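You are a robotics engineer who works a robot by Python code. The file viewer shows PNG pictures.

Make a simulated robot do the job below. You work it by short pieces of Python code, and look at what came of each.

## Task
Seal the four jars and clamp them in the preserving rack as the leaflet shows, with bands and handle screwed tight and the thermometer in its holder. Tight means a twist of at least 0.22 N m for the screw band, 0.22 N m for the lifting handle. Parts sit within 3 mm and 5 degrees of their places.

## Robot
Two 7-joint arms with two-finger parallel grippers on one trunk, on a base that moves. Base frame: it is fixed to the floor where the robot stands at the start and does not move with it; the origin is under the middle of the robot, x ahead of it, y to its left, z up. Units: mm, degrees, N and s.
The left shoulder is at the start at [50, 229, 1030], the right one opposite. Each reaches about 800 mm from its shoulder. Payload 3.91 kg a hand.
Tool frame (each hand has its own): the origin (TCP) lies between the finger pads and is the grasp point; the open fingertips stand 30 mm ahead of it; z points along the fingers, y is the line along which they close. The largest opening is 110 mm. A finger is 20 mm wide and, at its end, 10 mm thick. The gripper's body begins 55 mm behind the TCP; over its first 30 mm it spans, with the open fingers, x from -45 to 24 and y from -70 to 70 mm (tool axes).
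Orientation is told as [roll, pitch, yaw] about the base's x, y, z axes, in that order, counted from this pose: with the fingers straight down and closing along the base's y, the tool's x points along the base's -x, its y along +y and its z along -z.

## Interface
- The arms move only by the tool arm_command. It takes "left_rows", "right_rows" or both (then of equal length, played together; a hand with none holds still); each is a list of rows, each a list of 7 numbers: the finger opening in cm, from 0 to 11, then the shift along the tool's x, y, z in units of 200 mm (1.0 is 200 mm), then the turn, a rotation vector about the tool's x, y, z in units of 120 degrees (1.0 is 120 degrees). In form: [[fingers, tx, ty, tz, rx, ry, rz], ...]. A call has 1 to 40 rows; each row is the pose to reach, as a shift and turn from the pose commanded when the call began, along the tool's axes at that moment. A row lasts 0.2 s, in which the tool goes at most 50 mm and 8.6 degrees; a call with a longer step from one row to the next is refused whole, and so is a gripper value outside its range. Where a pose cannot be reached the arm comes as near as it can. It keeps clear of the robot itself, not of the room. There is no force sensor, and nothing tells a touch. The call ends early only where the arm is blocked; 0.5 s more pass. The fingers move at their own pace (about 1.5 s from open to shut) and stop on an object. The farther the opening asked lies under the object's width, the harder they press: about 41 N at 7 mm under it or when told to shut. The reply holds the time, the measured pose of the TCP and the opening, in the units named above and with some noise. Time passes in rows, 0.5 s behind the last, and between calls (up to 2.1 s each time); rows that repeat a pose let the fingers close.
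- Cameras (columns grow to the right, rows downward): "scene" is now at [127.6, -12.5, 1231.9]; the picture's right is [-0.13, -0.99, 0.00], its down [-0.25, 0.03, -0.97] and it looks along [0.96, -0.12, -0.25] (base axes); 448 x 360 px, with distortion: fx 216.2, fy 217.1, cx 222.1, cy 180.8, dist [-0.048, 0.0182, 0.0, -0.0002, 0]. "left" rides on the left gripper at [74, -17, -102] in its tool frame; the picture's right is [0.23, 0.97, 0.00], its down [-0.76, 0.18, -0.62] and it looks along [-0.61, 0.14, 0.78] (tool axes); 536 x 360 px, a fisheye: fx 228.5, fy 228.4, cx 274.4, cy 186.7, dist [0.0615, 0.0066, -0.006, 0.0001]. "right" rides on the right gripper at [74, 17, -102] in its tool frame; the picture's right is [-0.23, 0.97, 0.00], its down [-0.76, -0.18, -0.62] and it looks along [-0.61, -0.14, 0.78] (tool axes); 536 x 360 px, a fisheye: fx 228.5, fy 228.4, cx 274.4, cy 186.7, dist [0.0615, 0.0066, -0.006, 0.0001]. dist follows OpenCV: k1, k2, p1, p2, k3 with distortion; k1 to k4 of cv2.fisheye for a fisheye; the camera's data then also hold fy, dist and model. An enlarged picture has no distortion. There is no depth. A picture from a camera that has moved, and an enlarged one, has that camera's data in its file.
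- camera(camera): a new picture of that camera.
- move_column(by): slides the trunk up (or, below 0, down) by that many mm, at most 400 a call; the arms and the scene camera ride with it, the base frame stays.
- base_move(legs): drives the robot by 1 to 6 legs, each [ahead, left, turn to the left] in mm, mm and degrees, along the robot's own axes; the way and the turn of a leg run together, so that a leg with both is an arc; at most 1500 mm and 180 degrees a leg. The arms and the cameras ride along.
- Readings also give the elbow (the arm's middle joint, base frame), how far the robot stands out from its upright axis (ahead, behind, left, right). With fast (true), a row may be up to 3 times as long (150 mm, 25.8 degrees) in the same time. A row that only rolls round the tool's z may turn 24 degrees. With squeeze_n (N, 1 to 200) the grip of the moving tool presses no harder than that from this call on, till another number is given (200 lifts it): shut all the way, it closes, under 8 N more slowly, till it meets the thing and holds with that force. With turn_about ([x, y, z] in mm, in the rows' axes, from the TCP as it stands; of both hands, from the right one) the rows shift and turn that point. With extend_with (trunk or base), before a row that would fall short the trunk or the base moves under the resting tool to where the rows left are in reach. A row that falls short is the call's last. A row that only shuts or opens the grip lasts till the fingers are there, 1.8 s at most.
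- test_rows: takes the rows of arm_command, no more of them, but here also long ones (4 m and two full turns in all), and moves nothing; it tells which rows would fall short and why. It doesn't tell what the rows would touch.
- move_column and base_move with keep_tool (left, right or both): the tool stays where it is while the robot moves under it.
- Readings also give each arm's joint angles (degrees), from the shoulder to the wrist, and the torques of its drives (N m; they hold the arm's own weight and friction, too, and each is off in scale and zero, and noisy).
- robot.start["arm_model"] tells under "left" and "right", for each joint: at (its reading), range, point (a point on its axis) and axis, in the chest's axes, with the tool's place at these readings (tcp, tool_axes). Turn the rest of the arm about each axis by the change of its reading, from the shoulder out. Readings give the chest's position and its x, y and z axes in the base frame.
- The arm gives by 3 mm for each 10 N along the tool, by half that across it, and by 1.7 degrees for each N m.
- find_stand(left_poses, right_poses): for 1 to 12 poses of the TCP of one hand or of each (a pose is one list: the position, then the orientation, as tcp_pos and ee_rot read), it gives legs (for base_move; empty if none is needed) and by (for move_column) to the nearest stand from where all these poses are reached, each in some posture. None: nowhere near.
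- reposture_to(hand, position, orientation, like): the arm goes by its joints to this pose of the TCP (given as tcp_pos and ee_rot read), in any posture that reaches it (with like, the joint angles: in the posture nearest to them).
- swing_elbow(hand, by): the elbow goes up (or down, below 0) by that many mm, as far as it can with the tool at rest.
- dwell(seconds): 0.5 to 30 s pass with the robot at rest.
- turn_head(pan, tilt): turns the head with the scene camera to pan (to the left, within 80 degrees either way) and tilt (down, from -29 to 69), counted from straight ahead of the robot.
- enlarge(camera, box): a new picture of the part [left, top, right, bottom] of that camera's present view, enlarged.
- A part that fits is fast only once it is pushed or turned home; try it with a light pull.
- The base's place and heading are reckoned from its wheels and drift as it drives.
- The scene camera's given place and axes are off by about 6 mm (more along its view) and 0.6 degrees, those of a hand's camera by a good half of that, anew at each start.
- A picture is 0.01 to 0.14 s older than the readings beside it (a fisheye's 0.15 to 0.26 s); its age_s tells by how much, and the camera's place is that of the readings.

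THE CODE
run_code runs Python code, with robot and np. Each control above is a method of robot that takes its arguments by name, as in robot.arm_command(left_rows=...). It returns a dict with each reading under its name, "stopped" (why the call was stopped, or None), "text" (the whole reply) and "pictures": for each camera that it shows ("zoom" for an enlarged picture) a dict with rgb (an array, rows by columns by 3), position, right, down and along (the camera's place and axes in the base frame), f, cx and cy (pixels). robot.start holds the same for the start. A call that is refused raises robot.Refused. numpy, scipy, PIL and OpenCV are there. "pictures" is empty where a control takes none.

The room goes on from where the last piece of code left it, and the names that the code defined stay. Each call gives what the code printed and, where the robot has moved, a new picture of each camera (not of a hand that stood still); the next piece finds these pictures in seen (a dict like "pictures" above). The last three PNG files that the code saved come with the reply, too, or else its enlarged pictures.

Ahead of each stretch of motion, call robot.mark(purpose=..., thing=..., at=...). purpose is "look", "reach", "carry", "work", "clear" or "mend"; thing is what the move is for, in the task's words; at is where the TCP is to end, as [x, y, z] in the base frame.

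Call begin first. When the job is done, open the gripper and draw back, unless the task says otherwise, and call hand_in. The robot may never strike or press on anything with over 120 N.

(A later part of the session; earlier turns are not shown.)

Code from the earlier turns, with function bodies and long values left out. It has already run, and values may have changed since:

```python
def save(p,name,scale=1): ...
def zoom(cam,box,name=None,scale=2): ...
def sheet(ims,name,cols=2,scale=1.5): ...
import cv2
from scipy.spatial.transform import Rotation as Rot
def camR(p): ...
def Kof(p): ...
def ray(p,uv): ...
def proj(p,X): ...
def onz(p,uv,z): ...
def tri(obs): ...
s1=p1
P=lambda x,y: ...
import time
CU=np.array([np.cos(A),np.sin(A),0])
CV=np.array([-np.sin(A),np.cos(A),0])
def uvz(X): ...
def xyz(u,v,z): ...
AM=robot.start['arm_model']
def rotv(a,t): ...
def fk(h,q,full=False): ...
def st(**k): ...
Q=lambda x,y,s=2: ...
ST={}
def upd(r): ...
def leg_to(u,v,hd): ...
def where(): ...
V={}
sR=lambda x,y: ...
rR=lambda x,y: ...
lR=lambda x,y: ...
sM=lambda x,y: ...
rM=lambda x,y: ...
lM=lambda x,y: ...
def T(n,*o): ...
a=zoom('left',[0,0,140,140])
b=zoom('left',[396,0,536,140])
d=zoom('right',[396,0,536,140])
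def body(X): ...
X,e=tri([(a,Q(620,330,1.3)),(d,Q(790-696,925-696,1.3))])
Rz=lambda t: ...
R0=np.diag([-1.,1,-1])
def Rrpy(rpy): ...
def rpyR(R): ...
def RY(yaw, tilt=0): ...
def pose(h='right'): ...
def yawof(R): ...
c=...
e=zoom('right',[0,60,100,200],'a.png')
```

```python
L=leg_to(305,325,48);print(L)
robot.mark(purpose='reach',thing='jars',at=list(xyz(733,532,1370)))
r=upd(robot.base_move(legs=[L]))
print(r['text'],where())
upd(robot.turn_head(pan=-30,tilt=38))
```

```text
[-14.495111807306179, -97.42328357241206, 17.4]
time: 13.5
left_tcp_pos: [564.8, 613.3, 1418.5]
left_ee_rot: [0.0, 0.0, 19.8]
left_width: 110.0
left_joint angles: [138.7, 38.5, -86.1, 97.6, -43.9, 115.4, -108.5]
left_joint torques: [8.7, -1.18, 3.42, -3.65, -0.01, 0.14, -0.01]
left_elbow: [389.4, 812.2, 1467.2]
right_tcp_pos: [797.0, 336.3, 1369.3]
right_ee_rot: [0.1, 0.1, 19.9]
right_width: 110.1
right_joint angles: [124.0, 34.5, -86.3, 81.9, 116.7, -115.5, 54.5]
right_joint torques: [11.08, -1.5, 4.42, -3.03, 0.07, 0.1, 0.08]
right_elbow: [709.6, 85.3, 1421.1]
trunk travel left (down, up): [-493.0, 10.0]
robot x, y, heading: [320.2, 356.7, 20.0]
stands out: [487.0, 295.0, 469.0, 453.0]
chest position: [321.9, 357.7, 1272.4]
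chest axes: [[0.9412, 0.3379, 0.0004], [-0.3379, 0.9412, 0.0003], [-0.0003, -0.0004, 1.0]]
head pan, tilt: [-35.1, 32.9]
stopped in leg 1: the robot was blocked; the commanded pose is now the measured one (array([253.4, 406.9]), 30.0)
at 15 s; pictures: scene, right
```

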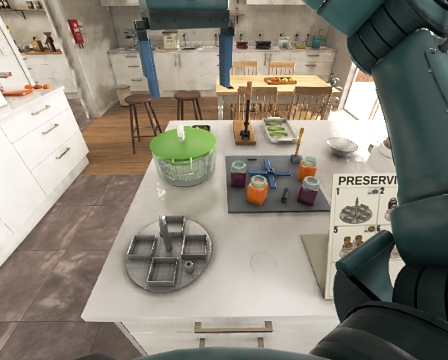

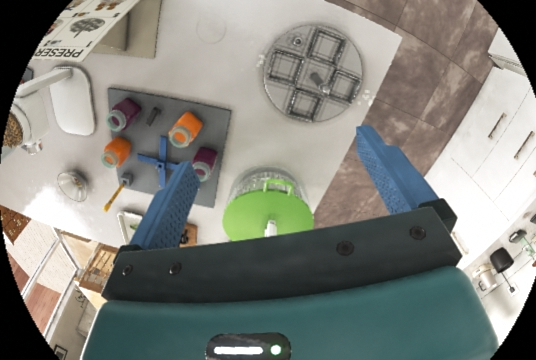

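```python
def st2(**k):
    r=robot.find_stand(**k)
    if r['legs'] is None: return None
    x,y,h=ST['robot x, y, heading']
    for l in r['legs']:
        c,s=np.cos(np.radians(h)),np.sin(np.radians(h))
        x+=c*l[0]-s*l[1];y+=s*l[0]+c*l[1];h+=l[2]
    return tuple(np.round(uvz([x,y,0])[:2]).tolist())+(round(h+10),r['by'])
res={}
t0=time.time()
for v in range(-700,500,100):
    for u in [1060,1075,1090,1105,1120]:
        o=st2(right_poses=[list(xyz(u,v,980))+[0,0,-10]])
        res[(u,v)]=o
    print(v,[res[(u,v)] for u in [1060,1075,1090,1105,1120]])
    if time.time()-t0>200: break
```

```text
-700 [(275.0, -533.0, 60, -100.0), None, None, None, None]
-600 [(275.0, -533.0, 60, -100.0), (275.0, -533.0, 60, -100.0), None, None, None]
-500 [(275.0, -533.0, 60, -100.0), (275.0, -533.0, 90, -100.0), None, None, None]
-400 [(275.0, -533.0, 90, -100.0), (275.0, -533.0, 90, -100.0), None, None, None]
-300 [None, None, None, None, None]
-200 [None, None, None, None, None]
-100 [(273.0, 72.0, 60, -100.0), None, None, None, None]
0 [(273.0, 72.0, 60, -100.0), (273.0, 72.0, 60, -100.0), None, None, None]
100 [(273.0, 72.0, 60, -100.0), (273.0, 72.0, 90, -100.0), None, None, None]
200 [(273.0, 72.0, 90, -100.0), (273.0, 72.0, 90, -100.0), None, None, None]
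300 [(922.0, 1051.0, 0, -100.0), (922.0, 1051.0, 0, -100.0), (922.0, 1051.0, 0, -100.0), (922.0, 1051.0, 15, -100.0), (922.0, 1051.0, 15, -100.0)]
400 [(754.0, 1041.0, 30, -100.0), (754.0, 1041.0, 30, -100.0), (922.0, 1051.0, 30, 0.0), (922.0, 1051.0, 30, 0.0), (922.0, 1051.0, 30, 0.0)]
at 15 s; pictures: scene
```

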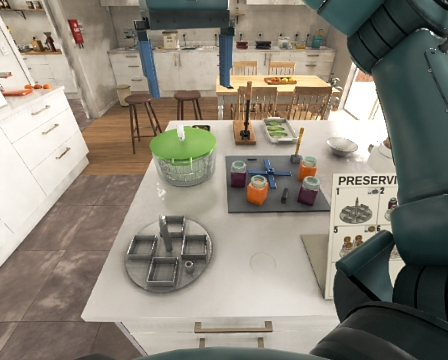

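```python
def arc_pts(legs):
    x,y,h=ST['robot x, y, heading'];out=[]
    for l in legs:
        for i in range(40):
            hh=np.radians(h+l[2]/80);x+=(np.cos(hh)*l[0]-np.sin(hh)*l[1])/40;y+=(np.sin(hh)*l[0]+np.cos(hh)*l[1])/40;h+=l[2]/40
            out.append(list(uvz([x,y,0])[:2])+[h+10])
    return np.array(out)
L=leg_to(241,280,62);print(L,arc_pts([L])[::8])
robot.mark(purpose='reach',thing='jars',at=list(xyz(608,584,1370)))
r=upd(robot.base_move(legs=[L]))
print(r['text'],where())
upd(robot.turn_head(pan=-35,tilt=40))
```

```text
[-101.45878640775827, -80.12011110657245, 32.1] [[252.6 403.9  30.7]
 [244.7 379.3  37.1]
 [239.6 354.   43.5]
 [237.4 328.3  50. ]
 [238.1 302.4  56.4]]
time: 16.4
left_tcp_pos: [351.0, 579.1, 1418.8]
left_ee_rot: [0.0, -0.2, 52.5]
left_width: 110.0
left_joint angles: [138.7, 38.5, -86.1, 97.6, -43.9, 115.4, -108.5]
left_joint torques: [9.03, -1.41, 3.33, -3.67, -0.08, 0.15, 0.03]
left_elbow: [96.7, 656.0, 1462.8]
right_tcp_pos: [697.3, 469.8, 1372.0]
right_ee_rot: [0.0, 0.0, 52.4]
right_width: 110.1
right_joint angles: [124.0, 34.4, -86.4, 81.9, 116.7, -115.5, 54.5]
right_joint torques: [10.59, -0.82, 4.99, -2.65, 0.01, 0.12, 0.16]
right_elbow: [757.7, 209.5, 1423.2]
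trunk travel left (down, up): [-493.0, 10.0]
robot x, y, heading: [284.2, 233.5, 52.4]
stands out: [487.0, 295.0, 469.0, 453.0]
chest position: [286.4, 233.0, 1273.1]
chest axes: [[0.61, 0.7924, 0.0008], [-0.7924, 0.61, 0.0004], [-0.0002, -0.0008, 1.0]]
head pan, tilt: [-30.0, 38.0] (array([239.3, 279.3]), 62.4)
at 17 s; pictures: scene, right, left
```

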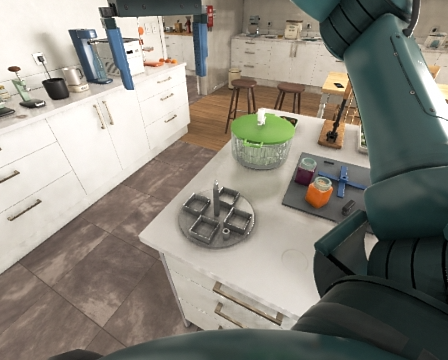

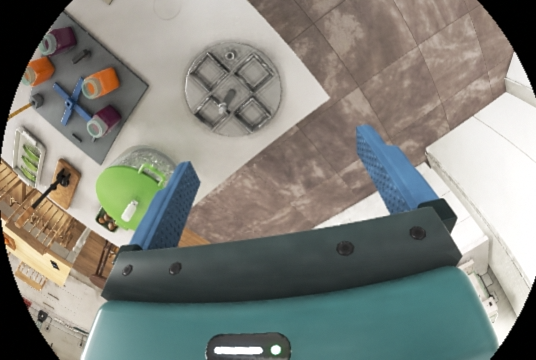

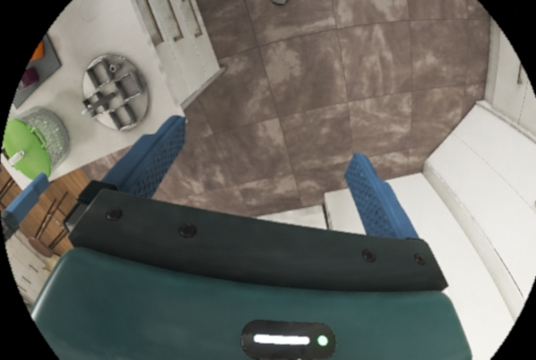

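```python
CM=np.array([CU,CV,[0,0,1.]])   # base -> counter frame
def cf(p):
    q=dict(p)
    for k in('position','right','down','along'): q[k]=CM@np.asarray(p[k],float)
    return q
HE={'right':np.zeros(6),'left':np.zeros(6),'scene':np.zeros(6)}  # correction in camera axes: mm, deg
def corr(p,he=None,dv=None):
    he=HE[p['cam']] if he is None else he
    if dv is not None: he=he+dv
    R=camR(p);q=dict(p);q['position']=p['position']+R@he[:3]
    R2=R@Rot.from_rotvec(np.radians(he[3:])).as_matrix()
    q['right'],q['down'],q['along']=R2.T
    return q
def full(cam):
    r=robot.camera(camera=cam);p=cf(r['pictures'][cam]);p['cam']=cam;return p
def snap(cam,X,rad,ref=None):
    ref=ref or full(cam)
    X=np.asarray(X,float);c=proj(ref,X);d=np.linalg.norm(X-ref['position'])
    dirs=Rot.from_rotvec([[0,0,0]]).apply([[1,0,0],[-1,0,0],[0,1,0],[0,-1,0],[0,0,1],[0,0,-1]])
    uv=proj(ref,X+dirs*rad);H,W=ref['rgb'].shape[:2]
    lo=uv.min(0);hi=uv.max(0)
    box=[max(0,int(lo[0])),max(0,int(lo[1])),min(W,int(hi[0])+1),min(H,int(hi[1])+1)]
    p=cf(robot.enlarge(camera=cam,box=box)['pictures']['zoom']);p['cam']=cam;p['box']=box
    return p
ref=full('right')
zz=[snap('right',[735,573,925],125,ref) for i in range(4)]
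for z in zz: print(z['position'],np.round(z['along'],4).tolist(),z['f'],z['box'],z['age_s'])
print(robot.camera(camera='right')['text'])
save(zz[0],'a.png',2)
```

```text
[ 555.9  528.7 1473.2] [0.4055, 0.472, -0.7828] 1357.2 [193, 57, 270, 130] 0.205
[ 555.9  528.7 1473.2] [0.4055, 0.472, -0.7828] 1357.2 [193, 57, 270, 130] 0.205
[ 555.9  528.7 1473.2] [0.4055, 0.472, -0.7828] 1357.2 [193, 57, 270, 130] 0.205
[ 555.9  528.7 1473.2] [0.4055, 0.472, -0.7828] 1357.2 [193, 57, 270, 130] 0.205
taken
at 17 s; pictures: a.png
```

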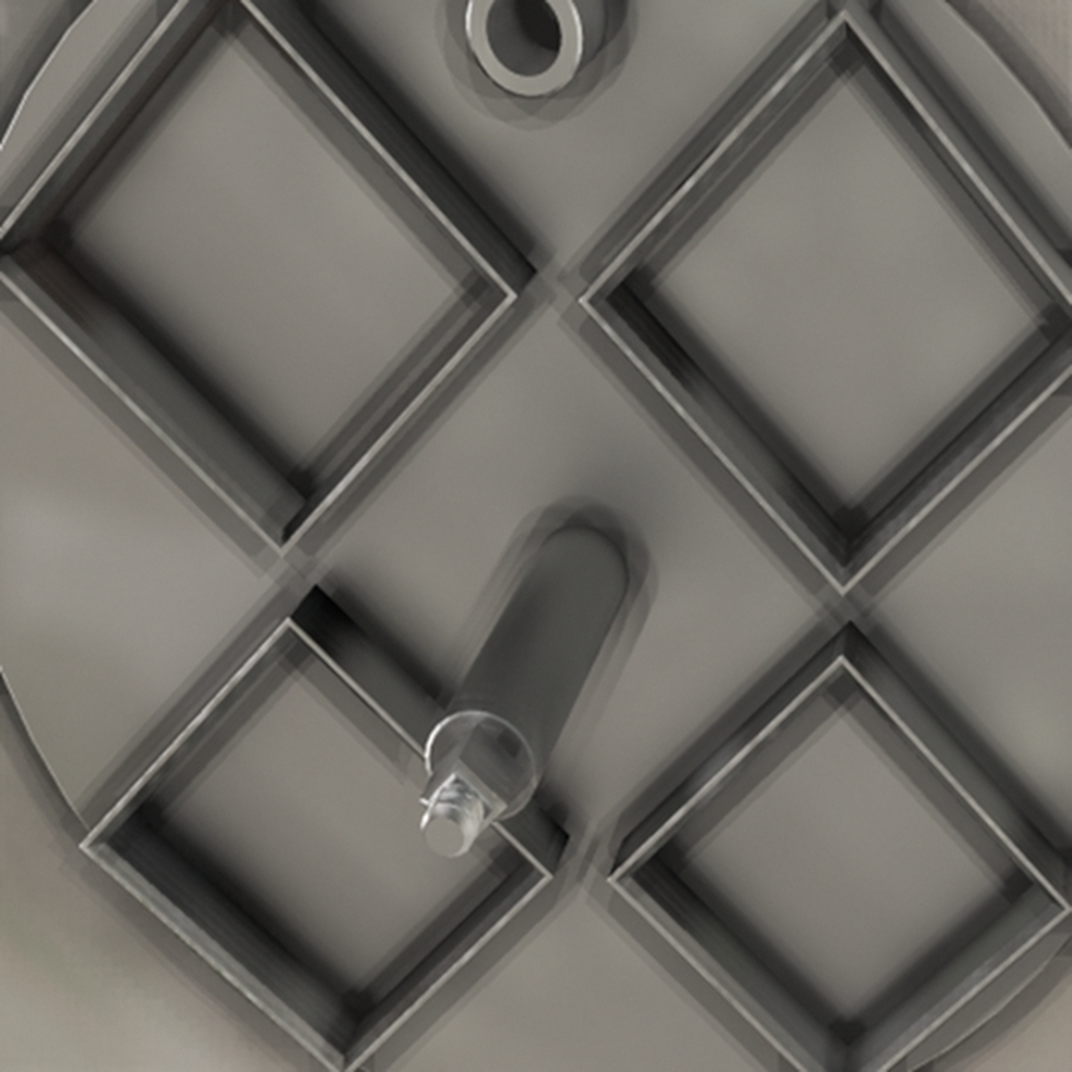

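```python
from scipy.optimize import least_squares
from scipy.ndimage import uniform_filter1d, map_coordinates, gaussian_filter
def snap(cam,X,rad,ref=None):
    ref=ref or full(cam)
    X=np.asarray(X,float);d=X-ref['position'];d/=np.linalg.norm(d)
    e1=np.cross(ref['down'],d);e1/=np.linalg.norm(e1);e2=np.cross(d,e1)
    uv=proj(ref,X+np.array([e1,-e1,e2,-e2])*rad);H,W=ref['rgb'].shape[:2]
    lo=uv.min(0);hi=uv.max(0)
    box=[max(0,int(lo[0])),max(0,int(lo[1])),min(W,int(hi[0])+1),min(H,int(hi[1])+1)]
    p=cf(robot.enlarge(camera=cam,box=box)['pictures']['zoom']);p['cam']=cam;p['box']=box;p['t']=ST['time']
    return p
def RC(yaw,tilt=0): return Rz(yaw)@rotv([0,1,0],-np.radians(tilt))@R0    # counter frame
def cpose(h='right'):
    p,R=pose(h);return CM@p,CM@R
def yt(R):
    y=R[:,1];yaw=np.degrees(np.arctan2(-y[0],y[1]));z=Rz(-yaw)@R[:,2]
    return yaw,np.degrees(np.arctan2(z[0],-z[2]))
CMD={}
def resync(h='right'):
    p,R=cpose(h);y,t=yt(R)
    if h in CMD: y+=360*round((CMD[h]['yaw']-y)/360)
    CMD[h]=dict(p=p,R=R,yaw=y,tilt=t,w=CMD[h]['w'] if h in CMD else 110)
resync('right');resync('left')
def plan(h,wps,smooth=0.6,hold=0):
    c=CMD[h];x=np.r_[c['p'],c['yaw'],c['tilt'],1.0];w=c['w'];dt=0.01
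    err=Rot.from_matrix(c['R']@RC(c['yaw'],c['tilt']).T).as_rotvec()
    X=[x];Wd=[w]
    for k in wps:
        y=np.r_[k.get('p',x[:3]),k.get('yaw',x[3]),k.get('tilt',x[4]),0.0];w=k.get('w',w)
        T=max(np.linalg.norm(y[:3]-x[:3])/k.get('v',200),np.hypot(y[3]-x[3],y[4]-x[4])/k.get('om',40),k.get('T',0),dt)
        n=int(np.ceil(T/dt));X+=list(x+(y-x)*np.linspace(0,1,n+1)[1:,None]);Wd+=[w]*n;x=y
    m=int(smooth/dt)|1
    X=np.array([X[0]]*(m//2)+X+[X[-1]]*(m//2));Wd=[Wd[1]]*(m//2)+Wd+[Wd[-1]]*(m//2)
    X=uniform_filter1d(X,m,axis=0,mode='nearest');X[-1]=x
    n=max(1,int(np.ceil((len(X)-1)*dt/0.2)));idx=np.round(np.linspace(0,len(X)-1,n+1)[1:]).astype(int)
    idx=list(idx)+[idx[-1]]*hold
    return [dict(p=X[i,:3],R=Rot.from_rotvec(err*X[i,5]).as_matrix()@RC(X[i,3],X[i,4]),yaw=X[i,3],tilt=X[i,4],w=Wd[i]) for i in idx]
def torows(c,seq):
    rows=[];prev=np.zeros(3)
    for s in seq:
        rv=Rot.from_matrix(c['R'].T@s['R']).as_rotvec(degrees=True);a=np.linalg.norm(rv)
        if a>1e-6:
            alt=[rv*(a+360*k)/a for k in(-1,0,1)];rv=min(alt,key=lambda r:np.linalg.norm(r-prev))
        prev=rv
        rows.append([float(s['w']/10)]+(c['R'].T@(s['p']-c['p'])/200).tolist()+(rv/120).tolist())
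    return rows
def test(h,wps,**k):
    seq=plan(h,wps,**k);sub=seq if len(seq)<=40 else [seq[i] for i in np.round(np.linspace(0,len(seq)-1,40)).astype(int)]
    r=robot.test_rows(**{h+'_rows':torows(CMD[h],sub)});return len(seq),r['text']
LOG=[]
def report(h='right'):
    p,R=cpose(h);c=CMD[h]
    e=Rot.from_matrix(R@c['R'].T).as_rotvec(degrees=True)
    print(f"t={ST['time']} {h} tcp {p} err {p-c['p']} rot err {np.round(e,2).tolist()} w {ST[h+'_width']} elbow {uvz(ST[h+'_elbow'])} chest z {ST['chest position'][2]}\n  q {np.array(ST[h+'_joint angles'])} tau {np.round(ST[h+'_joint torques'],2).tolist()}", 'STOPPED '+str(ST['stopped']) if ST['stopped'] else '')
def go(h,wps,smooth=0.6,hold=0,quiet=False,**kw):
    seq=plan(h,wps,smooth,hold)
    for i in range(0,len(seq),40):
        sub=seq[i:i+40];r=upd(robot.arm_command(**{h+'_rows':torows(CMD[h],sub)},**kw));CMD[h]=dict(sub[-1])
        LOG.append((h,dict(CMD[h]),dict(ST),{k:{a:b for a,b in v.items() if a!='rgb'} for k,v in r['pictures'].items()}))
        if r['stopped'] or 'short' in r['text']:
            print(r['text']);raise RuntimeError('move stopped')
    if not quiet: report(h)
    return r
def mark(purpose,thing,p): robot.mark(purpose=purpose,thing=thing,at=[round(float(a),1) for a in CM.T@np.asarray(p,float)])
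def ik(h,p,R,q0,stand=None,elbow=None):
    if stand is None:
        c=CM@np.array(ST['chest position']);Ax=CM@np.array(ST['chest axes']).T
    else: c=np.array([stand[0],stand[1],stand[3] if len(stand)>3 else 1273]);Ax=Rz(stand[2])
    pl=Ax.T@(np.asarray(p)-c);Rl=Ax.T@R;rg=np.array(AM[h]['range']);q0=np.clip(q0,rg[:,0]+.01,rg[:,1]-.01)
    def f(q):
        t,T,pts,ax=fk(h,q,True)
        return np.r_[t-pl,Rot.from_matrix(T@Rl.T).as_rotvec()*300,(q-q0)*0.003,[] if elbow is None else [(pts[3,2]+c[2]-elbow)*0.01]]
    s=least_squares(f,q0,bounds=(rg[:,0],rg[:,1]));t,T,pts,ax=fk(h,s.x,True)
    return s.x,np.linalg.norm(s.fun[:6]),Ax@pts[3]+c
q0=np.array(ST['right_joint angles'])
for nm,p,y,t in [('O1',[944,297,980],-31,0),('O1',[944,297,980],59,0),('F',[809,573,980],0,0),('L',[735,648,980],90,0),('L',[735,648,980],-90,0),('P1',[1030,360,980],0,0),('O2',[1071,80,980],0,15),('N',[661,573,980],0,15)]:
    for el in [1200,1330]:
        print(nm,y,*ik('right',p,RC(y,t),q0,elbow=el))
print(test('right',[dict(p=[944,297,1120],yaw=-31)]))
print(test('right',[dict(p=[944,297,1120],yaw=59),dict(p=[944,297,980])]))
```

```text
O1 -31 [ 105.9   90.3 -125.2   79.2   93.7  -71.1   81.8] 0.0022235751536982293 [ 748.8   89.5 1266.2]
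O1 -31 [  88.3   90.2 -107.6   79.2   93.8  -71.    81.7] 0.000563094779848519 [ 748.9   89.6 1266.6]
O1 59 [ 105.5   90.3 -124.8   79.2   93.7  -71.    -8.3] 0.0022393831236357927 [ 748.8   89.5 1266.2]
O1 59 [  88.4   90.2 -107.8   79.2   93.8  -71.    -8.3] 0.0006074826104824251 [ 748.9   89.6 1266.6]
F 0 [ 68.1  52.7 -74.7  76.3  77.9 -84.6  84.8] 0.00018584696499251188 [ 762.4  277.7 1202.3]
F 0 [ 107.2   43.9 -141.2   76.3  115.   -56.8   81.5] 0.00025078201285688885 [ 753.3  322.7 1327.1]
L 90 [ 72.9  39.2 -80.3  71.7  77.9 -84.7   4.4] 0.0001471144205105637 [ 738.3  349.1 1202.1]
L 90 [ 104.1   29.9 -138.4   71.7  118.8  -56.9    0.1] 0.000490558038861097 [ 718.1  391.4 1325.8]
L -90 [  49.2   25.7  -32.4   71.7   42.1 -106.2  172. ] 0.015753127295665803 [ 681.1  360.5 1100.5]
L -90 [  49.2   25.7  -32.4   71.7   42.1 -106.2  172. ] 0.03531118175640625 [ 681.1  360.5 1100.5]
P1 0 [ 60.2  63.7 -56.5  37.3  77.2 -83.7  32.9] 0.00024884806290239567 [ 769.5  214.5 1207.1]
P1 0 [  98.    59.8 -147.    37.3  135.5  -65.9   27.5] 0.0074204928354577385 [ 775.5  243.1 1279.5]
O2 0 [ 151.1  105.3 -145.7   42.4   75.5  -68.4    8.1] 0.0011453241522147324 [ 724.4   60.3 1203.2]
O2 0 [ 13.8  94.2 -59.5  42.5 128.6 -49.6   3.4] 0.009979344578627963 [ 745.    81.5 1280.9]
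N 0 [ 71.2  46.7 -86.4 105.9  62.1 -91.8 122.5] 0.00029310407919101614 [ 753.5  310.5 1201.2]
N 0 [ 105.5   37.7 -131.4  105.9   80.8  -65.7  131.4] 0.0004249997052110159 [ 738.7  355.8 1328.3]
(16, 'every row is in reach')
(20, 'every row is in reach')
at 17 s; pictures: scene
```

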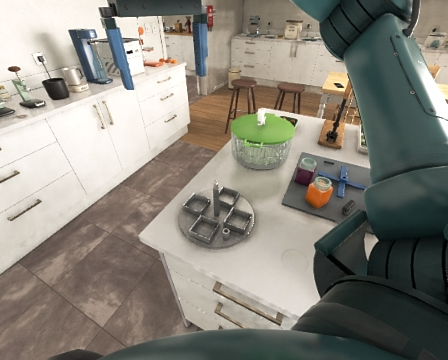

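```python
RK=[snap('right',[735,573,925],135)]
JV={'O1':[snap('right',[944,297,960],75)],'P1':[snap('right',[1030,360,960],75)]}
mark('reach','orange jar',[944,297,980])
go('right',[dict(p=[935,297,1150],yaw=59,w=90)])
ref=full('right')
p,R=cpose();print('cam in tool',R.T@(ref['position']-p), CMD['right']['R'].T@(ref['position']-CMD['right']['p']))
RK.append(snap('right',[735,573,925],135));JV['O1'].append(snap('right',[944,297,960],75));JV['P1'].append(snap('right',[1030,360,960],75))
sheet([RK[0],RK[1]],'a.png',scale=1.6);sheet(JV['O1']+JV['P1'],'b.png',scale=1.4)
```

```text
t=21.1 right tcp [ 934.3  298.7 1151.2] err [-0.7  1.7  1.2] rot err [-0.21, -0.34, 0.2] w 89.9 elbow [ 744.3   74.7 1267.8] chest z 1273.0
  q [ 121.5   93.4 -106.9   84.4   86.4 -104.3   -6.1] tau [4.4, -6.48, 5.77, -0.38, -0.03, 0.02, 0.22] 
cam in tool [  74.8   16.7 -102.3] [  73.7   18.6 -103.4]
at 21 s; pictures: scene, right, a.png, b.png
```

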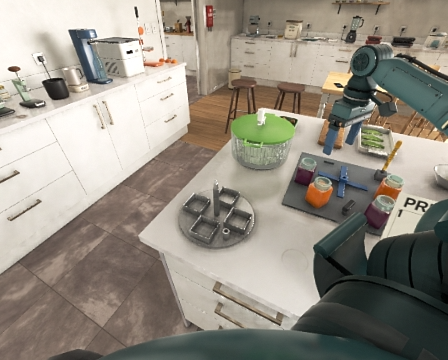

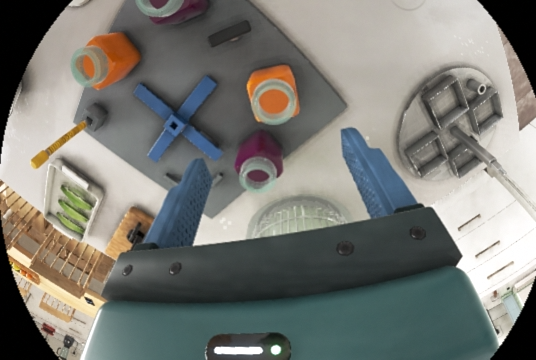

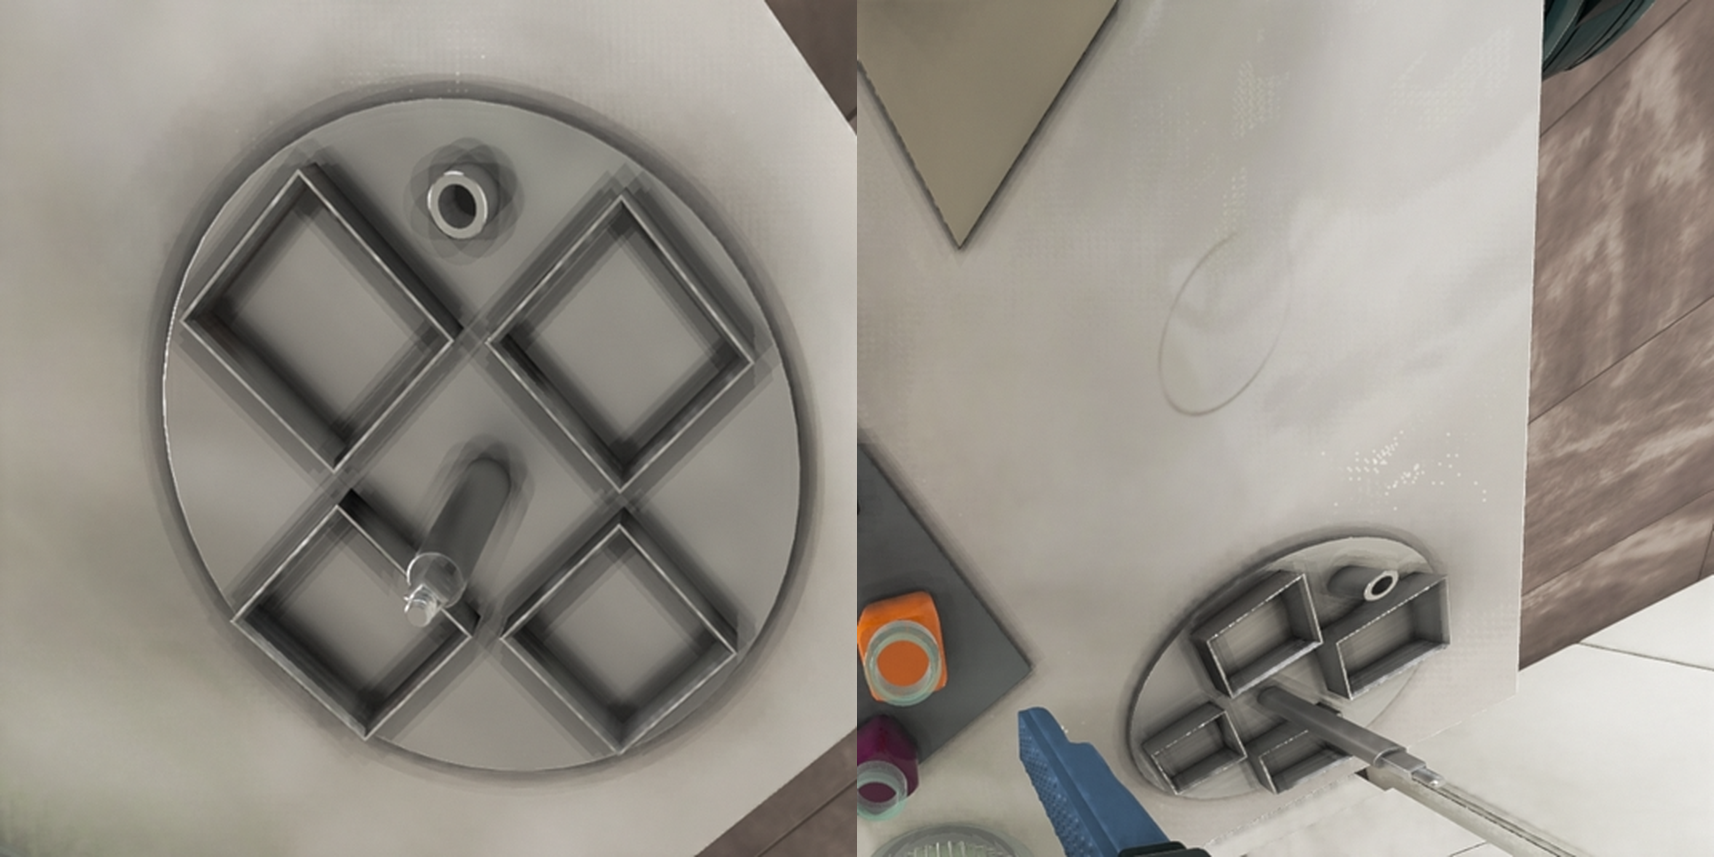

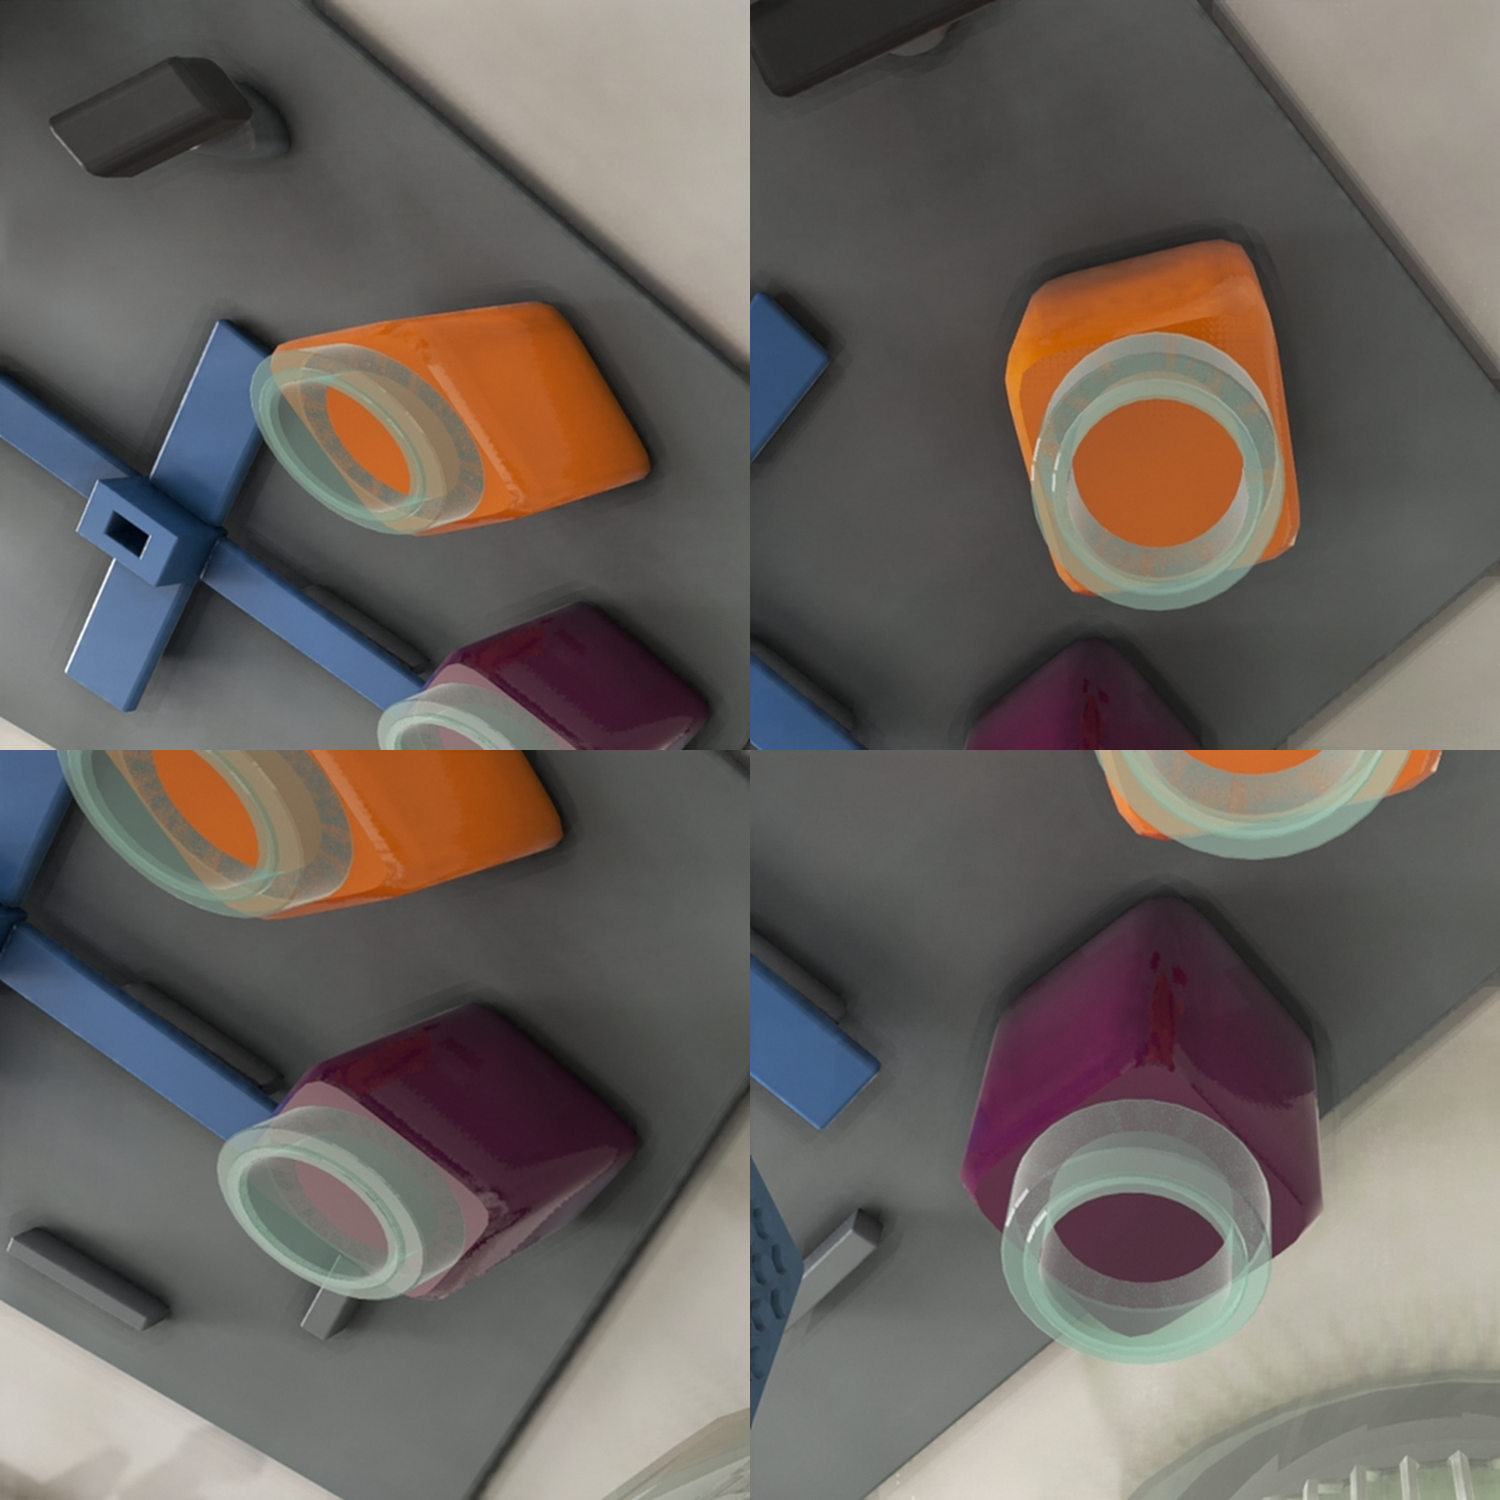

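```python
from scipy.spatial import cKDTree, ConvexHull
def circ(c,r,n=72,a0=0,a1=360):
    t=np.radians(np.linspace(a0,a1,n+1));return np.c_[c[0]+r*np.cos(t),c[1]+r*np.sin(t),np.full(n+1,c[2])]
def rsq(c,a,rc,yaw,n=6):
    P_=[]
    for k,(sx,sy) in enumerate([(1,1),(-1,1),(-1,-1),(1,-1)]):
        t=np.radians(90*k+np.linspace(0,90,n if rc>0 else 1));P_.append(np.c_[sx*(a-rc)+rc*np.cos(t),sy*(a-rc)+rc*np.sin(t),0*t])
    P_=np.vstack(P_);P_=np.vstack([P_,P_[:1]]);return P_@Rz(yaw).T+np.asarray(c,float)
def hull2(uv):
    h=ConvexHull(uv).vertices;return uv[np.r_[h,h[0]]]
def resamp(uv,step):
    s=np.r_[0,np.cumsum(np.linalg.norm(np.diff(uv,axis=0),axis=1))];t=np.arange(step/2,s[-1],step)
    f=lambda t:np.c_[np.interp(t,s,uv[:,0]),np.interp(t,s,uv[:,1])]
    d=f(t+.5)-f(t-.5);d/=np.maximum(np.linalg.norm(d,axis=1),1e-9)[:,None]
    return f(t),np.c_[d[:,1],-d[:,0]]
def sdist(P_,uv):
    a=uv[:-1];d=np.diff(uv,axis=0);L=np.maximum((d**2).sum(1),1e-12)
    r=P_[:,None]-a[None];t=np.clip((r*d).sum(2)/L,0,1);e=r-t[...,None]*d;D=(e**2).sum(2);j=D.argmin(1);i=np.arange(len(P_))
    return np.sqrt(D[i,j])*np.sign(r[i,j,0]*d[j,1]-r[i,j,1]*d[j,0])
def curves(model,x,p):
    out=[]
    for f in model(x,p):
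        uv=proj(p,f['X'])
        if f.get('hull'): uv=hull2(uv)
        out.append(dict(f,uv=uv))
    return out
def detect(p,cs,w,step=4,thr=2.0):
    if '_g' not in p: p['_g']=gaussian_filter(np.asarray(p['rgb'],float),(0.7,0.7,0))
    im=p['_g'];H,W=im.shape[:2];out=[];s=np.arange(-w-2,w+2.01,0.5)
    for f in cs:
        if f.get('kind')=='none': out.append(np.zeros((0,2)));continue
        P_,N=resamp(f['uv'],step);ok=(P_[:,0]>w+3)&(P_[:,0]<W-w-4)&(P_[:,1]>w+3)&(P_[:,1]<H-w-4)
        for j in f.get('not_in',[]):
            poly=cs[j]['uv'].astype(np.float32);ok&=np.array([cv2.pointPolygonTest(poly,(float(a),float(b)),True)<-2 for a,b in P_],bool) if len(P_) else ok
        P_=P_[ok];N=N[ok]
        if not len(P_): out.append(np.zeros((0,2)));continue
        Tn=np.c_[-N[:,1],N[:,0]];pr=0
        for o in(-1.5,0,1.5):
            G=P_[:,None]+N[:,None]*s[None,:,None]+Tn[:,None]*o
            pr=pr+np.stack([map_coordinates(im[...,c],[G[...,1],G[...,0]],order=1) for c in range(3)],-1)/3
        k=f.get('kind','edge')
        if k=='ridge':
            g=pr.mean(2);sc=np.minimum(g[:,4:-4]-g[:,:-8],g[:,4:-4]-g[:,8:])*0.3+(g[:,4:-4]-(g[:,:-8]+g[:,8:])/2)*0.7
        else:
            df=pr[:,5:-3]-pr[:,3:-5]
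            sc=np.linalg.norm(df,axis=2)/np.sqrt(3) if k=='edge' else df@np.asarray(k,float)
        ss=s[4:-4];j=(sc*np.exp(-.5*(ss/(w*1.0))**2)).argmax(1);i=np.arange(len(j))
        j=np.clip(j,1,len(ss)-2);j=j+(sc[i,j+1]>sc[i,j])*1-(sc[i,j-1]>sc[i,j])*1;good=(j>0)&(j<len(ss)-1);j=np.clip(j,1,len(ss)-2)
        a,b,c=sc[i,j-1],sc[i,j],sc[i,j+1];den=a-2*b+c;good&=(b>f.get('thr',thr))&(den<0)
        off=ss[j]+0.5*np.clip(0.5*(a-c)/np.where(den<0,den,-1),-1,1)
        out.append((P_+N*off[:,None])[good])
    return out
def fit(model,x0,free,pics,ws=(10,5,3,2),prior={},vsig=None,verbose=True):
    x=dict(x0);nv=len(pics);dv=np.zeros((nv,6))
    for w in ws:
        D=[detect(p,curves(model,x,corr(p,dv=dv[i])),w) for i,p in enumerate(pics)]
        def res(z):
            y=dict(x,**dict(zip(free,z)));d=z[len(free):].reshape(-1,6) if vsig else dv;r=[]
            for i,p in enumerate(pics):
                for f,P_ in zip(curves(model,y,corr(p,dv=d[i])),D[i]):
                    if len(P_): r.append(sdist(P_,f['uv']))
            r=np.concatenate(r);c=max(0.6,w/4);res.raw=r
            r=np.sign(r)*c*np.sqrt(np.log1p((r/c)**2))*0.5
            pr=[(y[k]-m)/s for k,(m,s) in prior.items()]
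            return np.r_[r,pr,(d/np.repeat(vsig,3)).ravel() if vsig else []]
        z0=np.r_[[x[k] for k in free],dv.ravel() if vsig else []]
        s=least_squares(lambda z:res(z0+z),np.zeros(len(z0)),x_scale=1.0,diff_step=None,max_nfev=15);z=z0+s.x;res(z)
        x.update(zip(free,map(float,z)))
        if vsig: dv=z[len(free):].reshape(-1,6)
    sd=np.sqrt(np.diag(np.linalg.pinv(s.jac.T@s.jac)))
    if verbose: print(' '.join(f'{k}={x[k]:.2f}({e:.2f})' for k,e in zip(free,sd)),f'| n={len(res.raw)} med={np.median(np.abs(res.raw)):.2f}px')
    fit.D=D;fit.dv=dv;return x
def overlay(model,x,p,D=None,scale=1.6,dv=None):
    im=cv2.resize(np.asarray(p['rgb']).astype(np.uint8),None,fx=scale,fy=scale,interpolation=cv2.INTER_CUBIC)
    for f in curves(model,x,corr(p,dv=dv)):
        P_,_=resamp(f['uv'],5)
        for a in P_:
            if abs(a).max()<5000: cv2.circle(im,tuple(np.round(((a+.5)*scale-.5)*8).astype(int)),7,f.get('col',(255,0,255)),-1,cv2.LINE_AA,3)
    return im
def show(model,x,pics,name='a.png',cols=2,scale=1.6,dv=None): sheet([overlay(model,x,p,scale=scale,dv=None if dv is None else dv[i]) for i,p in enumerate(pics)],name,cols,1)
def pocket(x,k):
    a=np.radians(x['yaw']+dict(F=0,L=90,N=180,R=270)[k]);return np.array([x['u']+x['d']*np.cos(a),x['v']+x['d']*np.sin(a)])
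def m_rack(x,p):
    fs=[dict(X=rsq([*pocket(x,k),x['z']],x['a'],0,x['yaw']),kind='ridge') for k in x.get('use','FLNR')]
    h=Rz(x['yaw'])@[-x['hd'],-x['hd'],0]+[x['u'],x['v'],x['z']+x['hz']]
    fs+=[dict(X=circ(h,x['hr'])),dict(X=circ(h,x['hi']))]
    fs+=[dict(X=circ([x['u'],x['v'],x['z']-x['dz']],x['R']),kind='none')]
    return fs
rack=dict(u=735,v=573,z=925,yaw=0.3,d=74.3,a=32.7,hd=67,hz=10,hr=10,hi=6,dz=20,R=122)
show(m_rack,rack,RK)
```

```text
at 21 s; pictures: a.png
```

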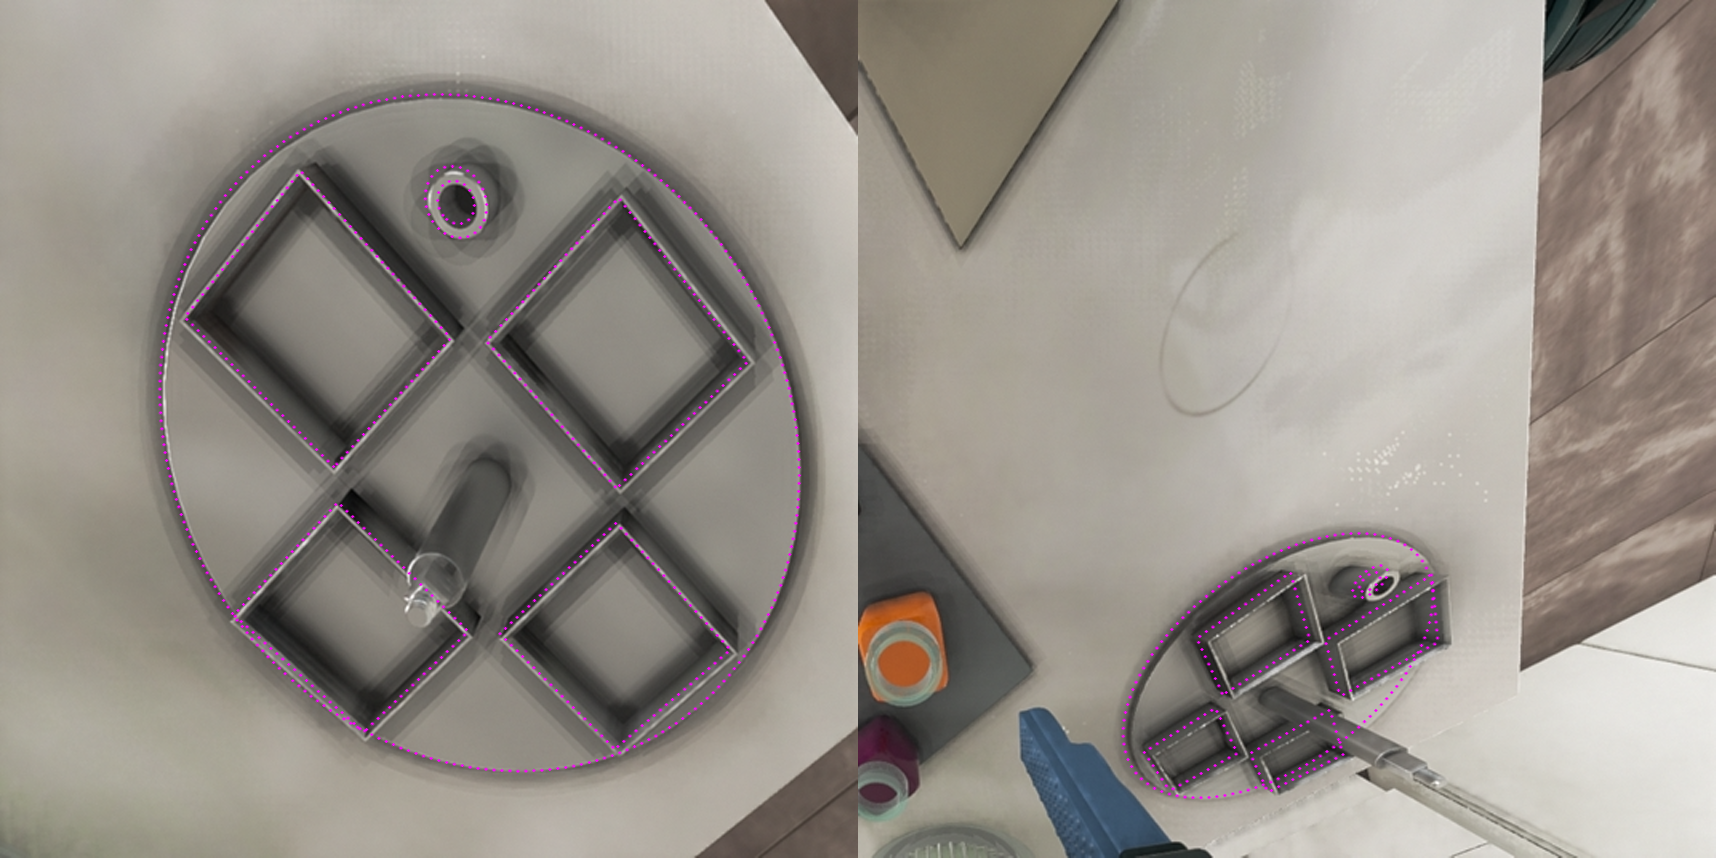

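```python
RK[1]=snap('right',[735,573,925],90)
rack=fit(m_rack,dict(rack,z=930,hz=14),['u','v','z','yaw','d','a','hd','hz','hr','hi'],RK,ws=(8,5,3,2),vsig=(0.7,0.15));dvr=fit.dv;print(np.round(dvr,2).tolist())
show(m_rack,rack,RK,dv=dvr)
def m_jar(x,p):
    c=lambda z:[x['u'],x['v'],x['z']+z]
    b=x['b']
    body=np.vstack([rsq(c(0),x['a']-b,x['rc']-b*.5,x['yaw']),rsq(c(b),x['a'],x['rc'],x['yaw']),rsq(c(x['hb']-b),x['a'],x['rc'],x['yaw']),rsq(c(x['hb']),x['a']-b,x['rc']-b*.5,x['yaw'])])
    neck=np.vstack([circ(c(x['hb']),x['rn']),circ(c(x['hn']),x['rn'])])
    return [dict(X=body,hull=True,not_in=[1]),dict(X=neck,hull=True),dict(X=circ(c(x['hl']),x['ri']),col=(0,255,255),kind='none'),dict(X=circ(c(x['hl']),x['rl']),col=(0,0,255),kind='none'),dict(X=circ(c(x['hb']),x['ri']),col=(255,255,0))]
JD=dict(a=28,rc=7,b=2,hb=68,rn=24,hn=85,hl=88,ri=17,rl=19.5)
J={'O1':dict(JD,u=944,v=297,z=907,yaw=59),'P1':dict(JD,u=1030,v=360,z=907,yaw=0)}
show(m_jar,J['O1'],JV['O1'],'b.png');show(m_jar,J['P1'],JV['P1'],'c.png')
```

```text
u=732.74(0.92) v=576.32(1.29) z=931.04(1.93) yaw=0.67(0.12) d=74.48(0.26) a=32.90(0.13) hd=66.41(0.30) hz=14.34(0.31) hr=8.89(0.17) hi=6.00(0.17) | n=734 med=0.15px
[[0.16, 0.0, 0.41, -0.09, 0.21, 0.03], [-0.17, 0.01, -0.4, -0.04, 0.13, 0.13]]
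at 21 s; pictures: a.png, b.png, c.png
```

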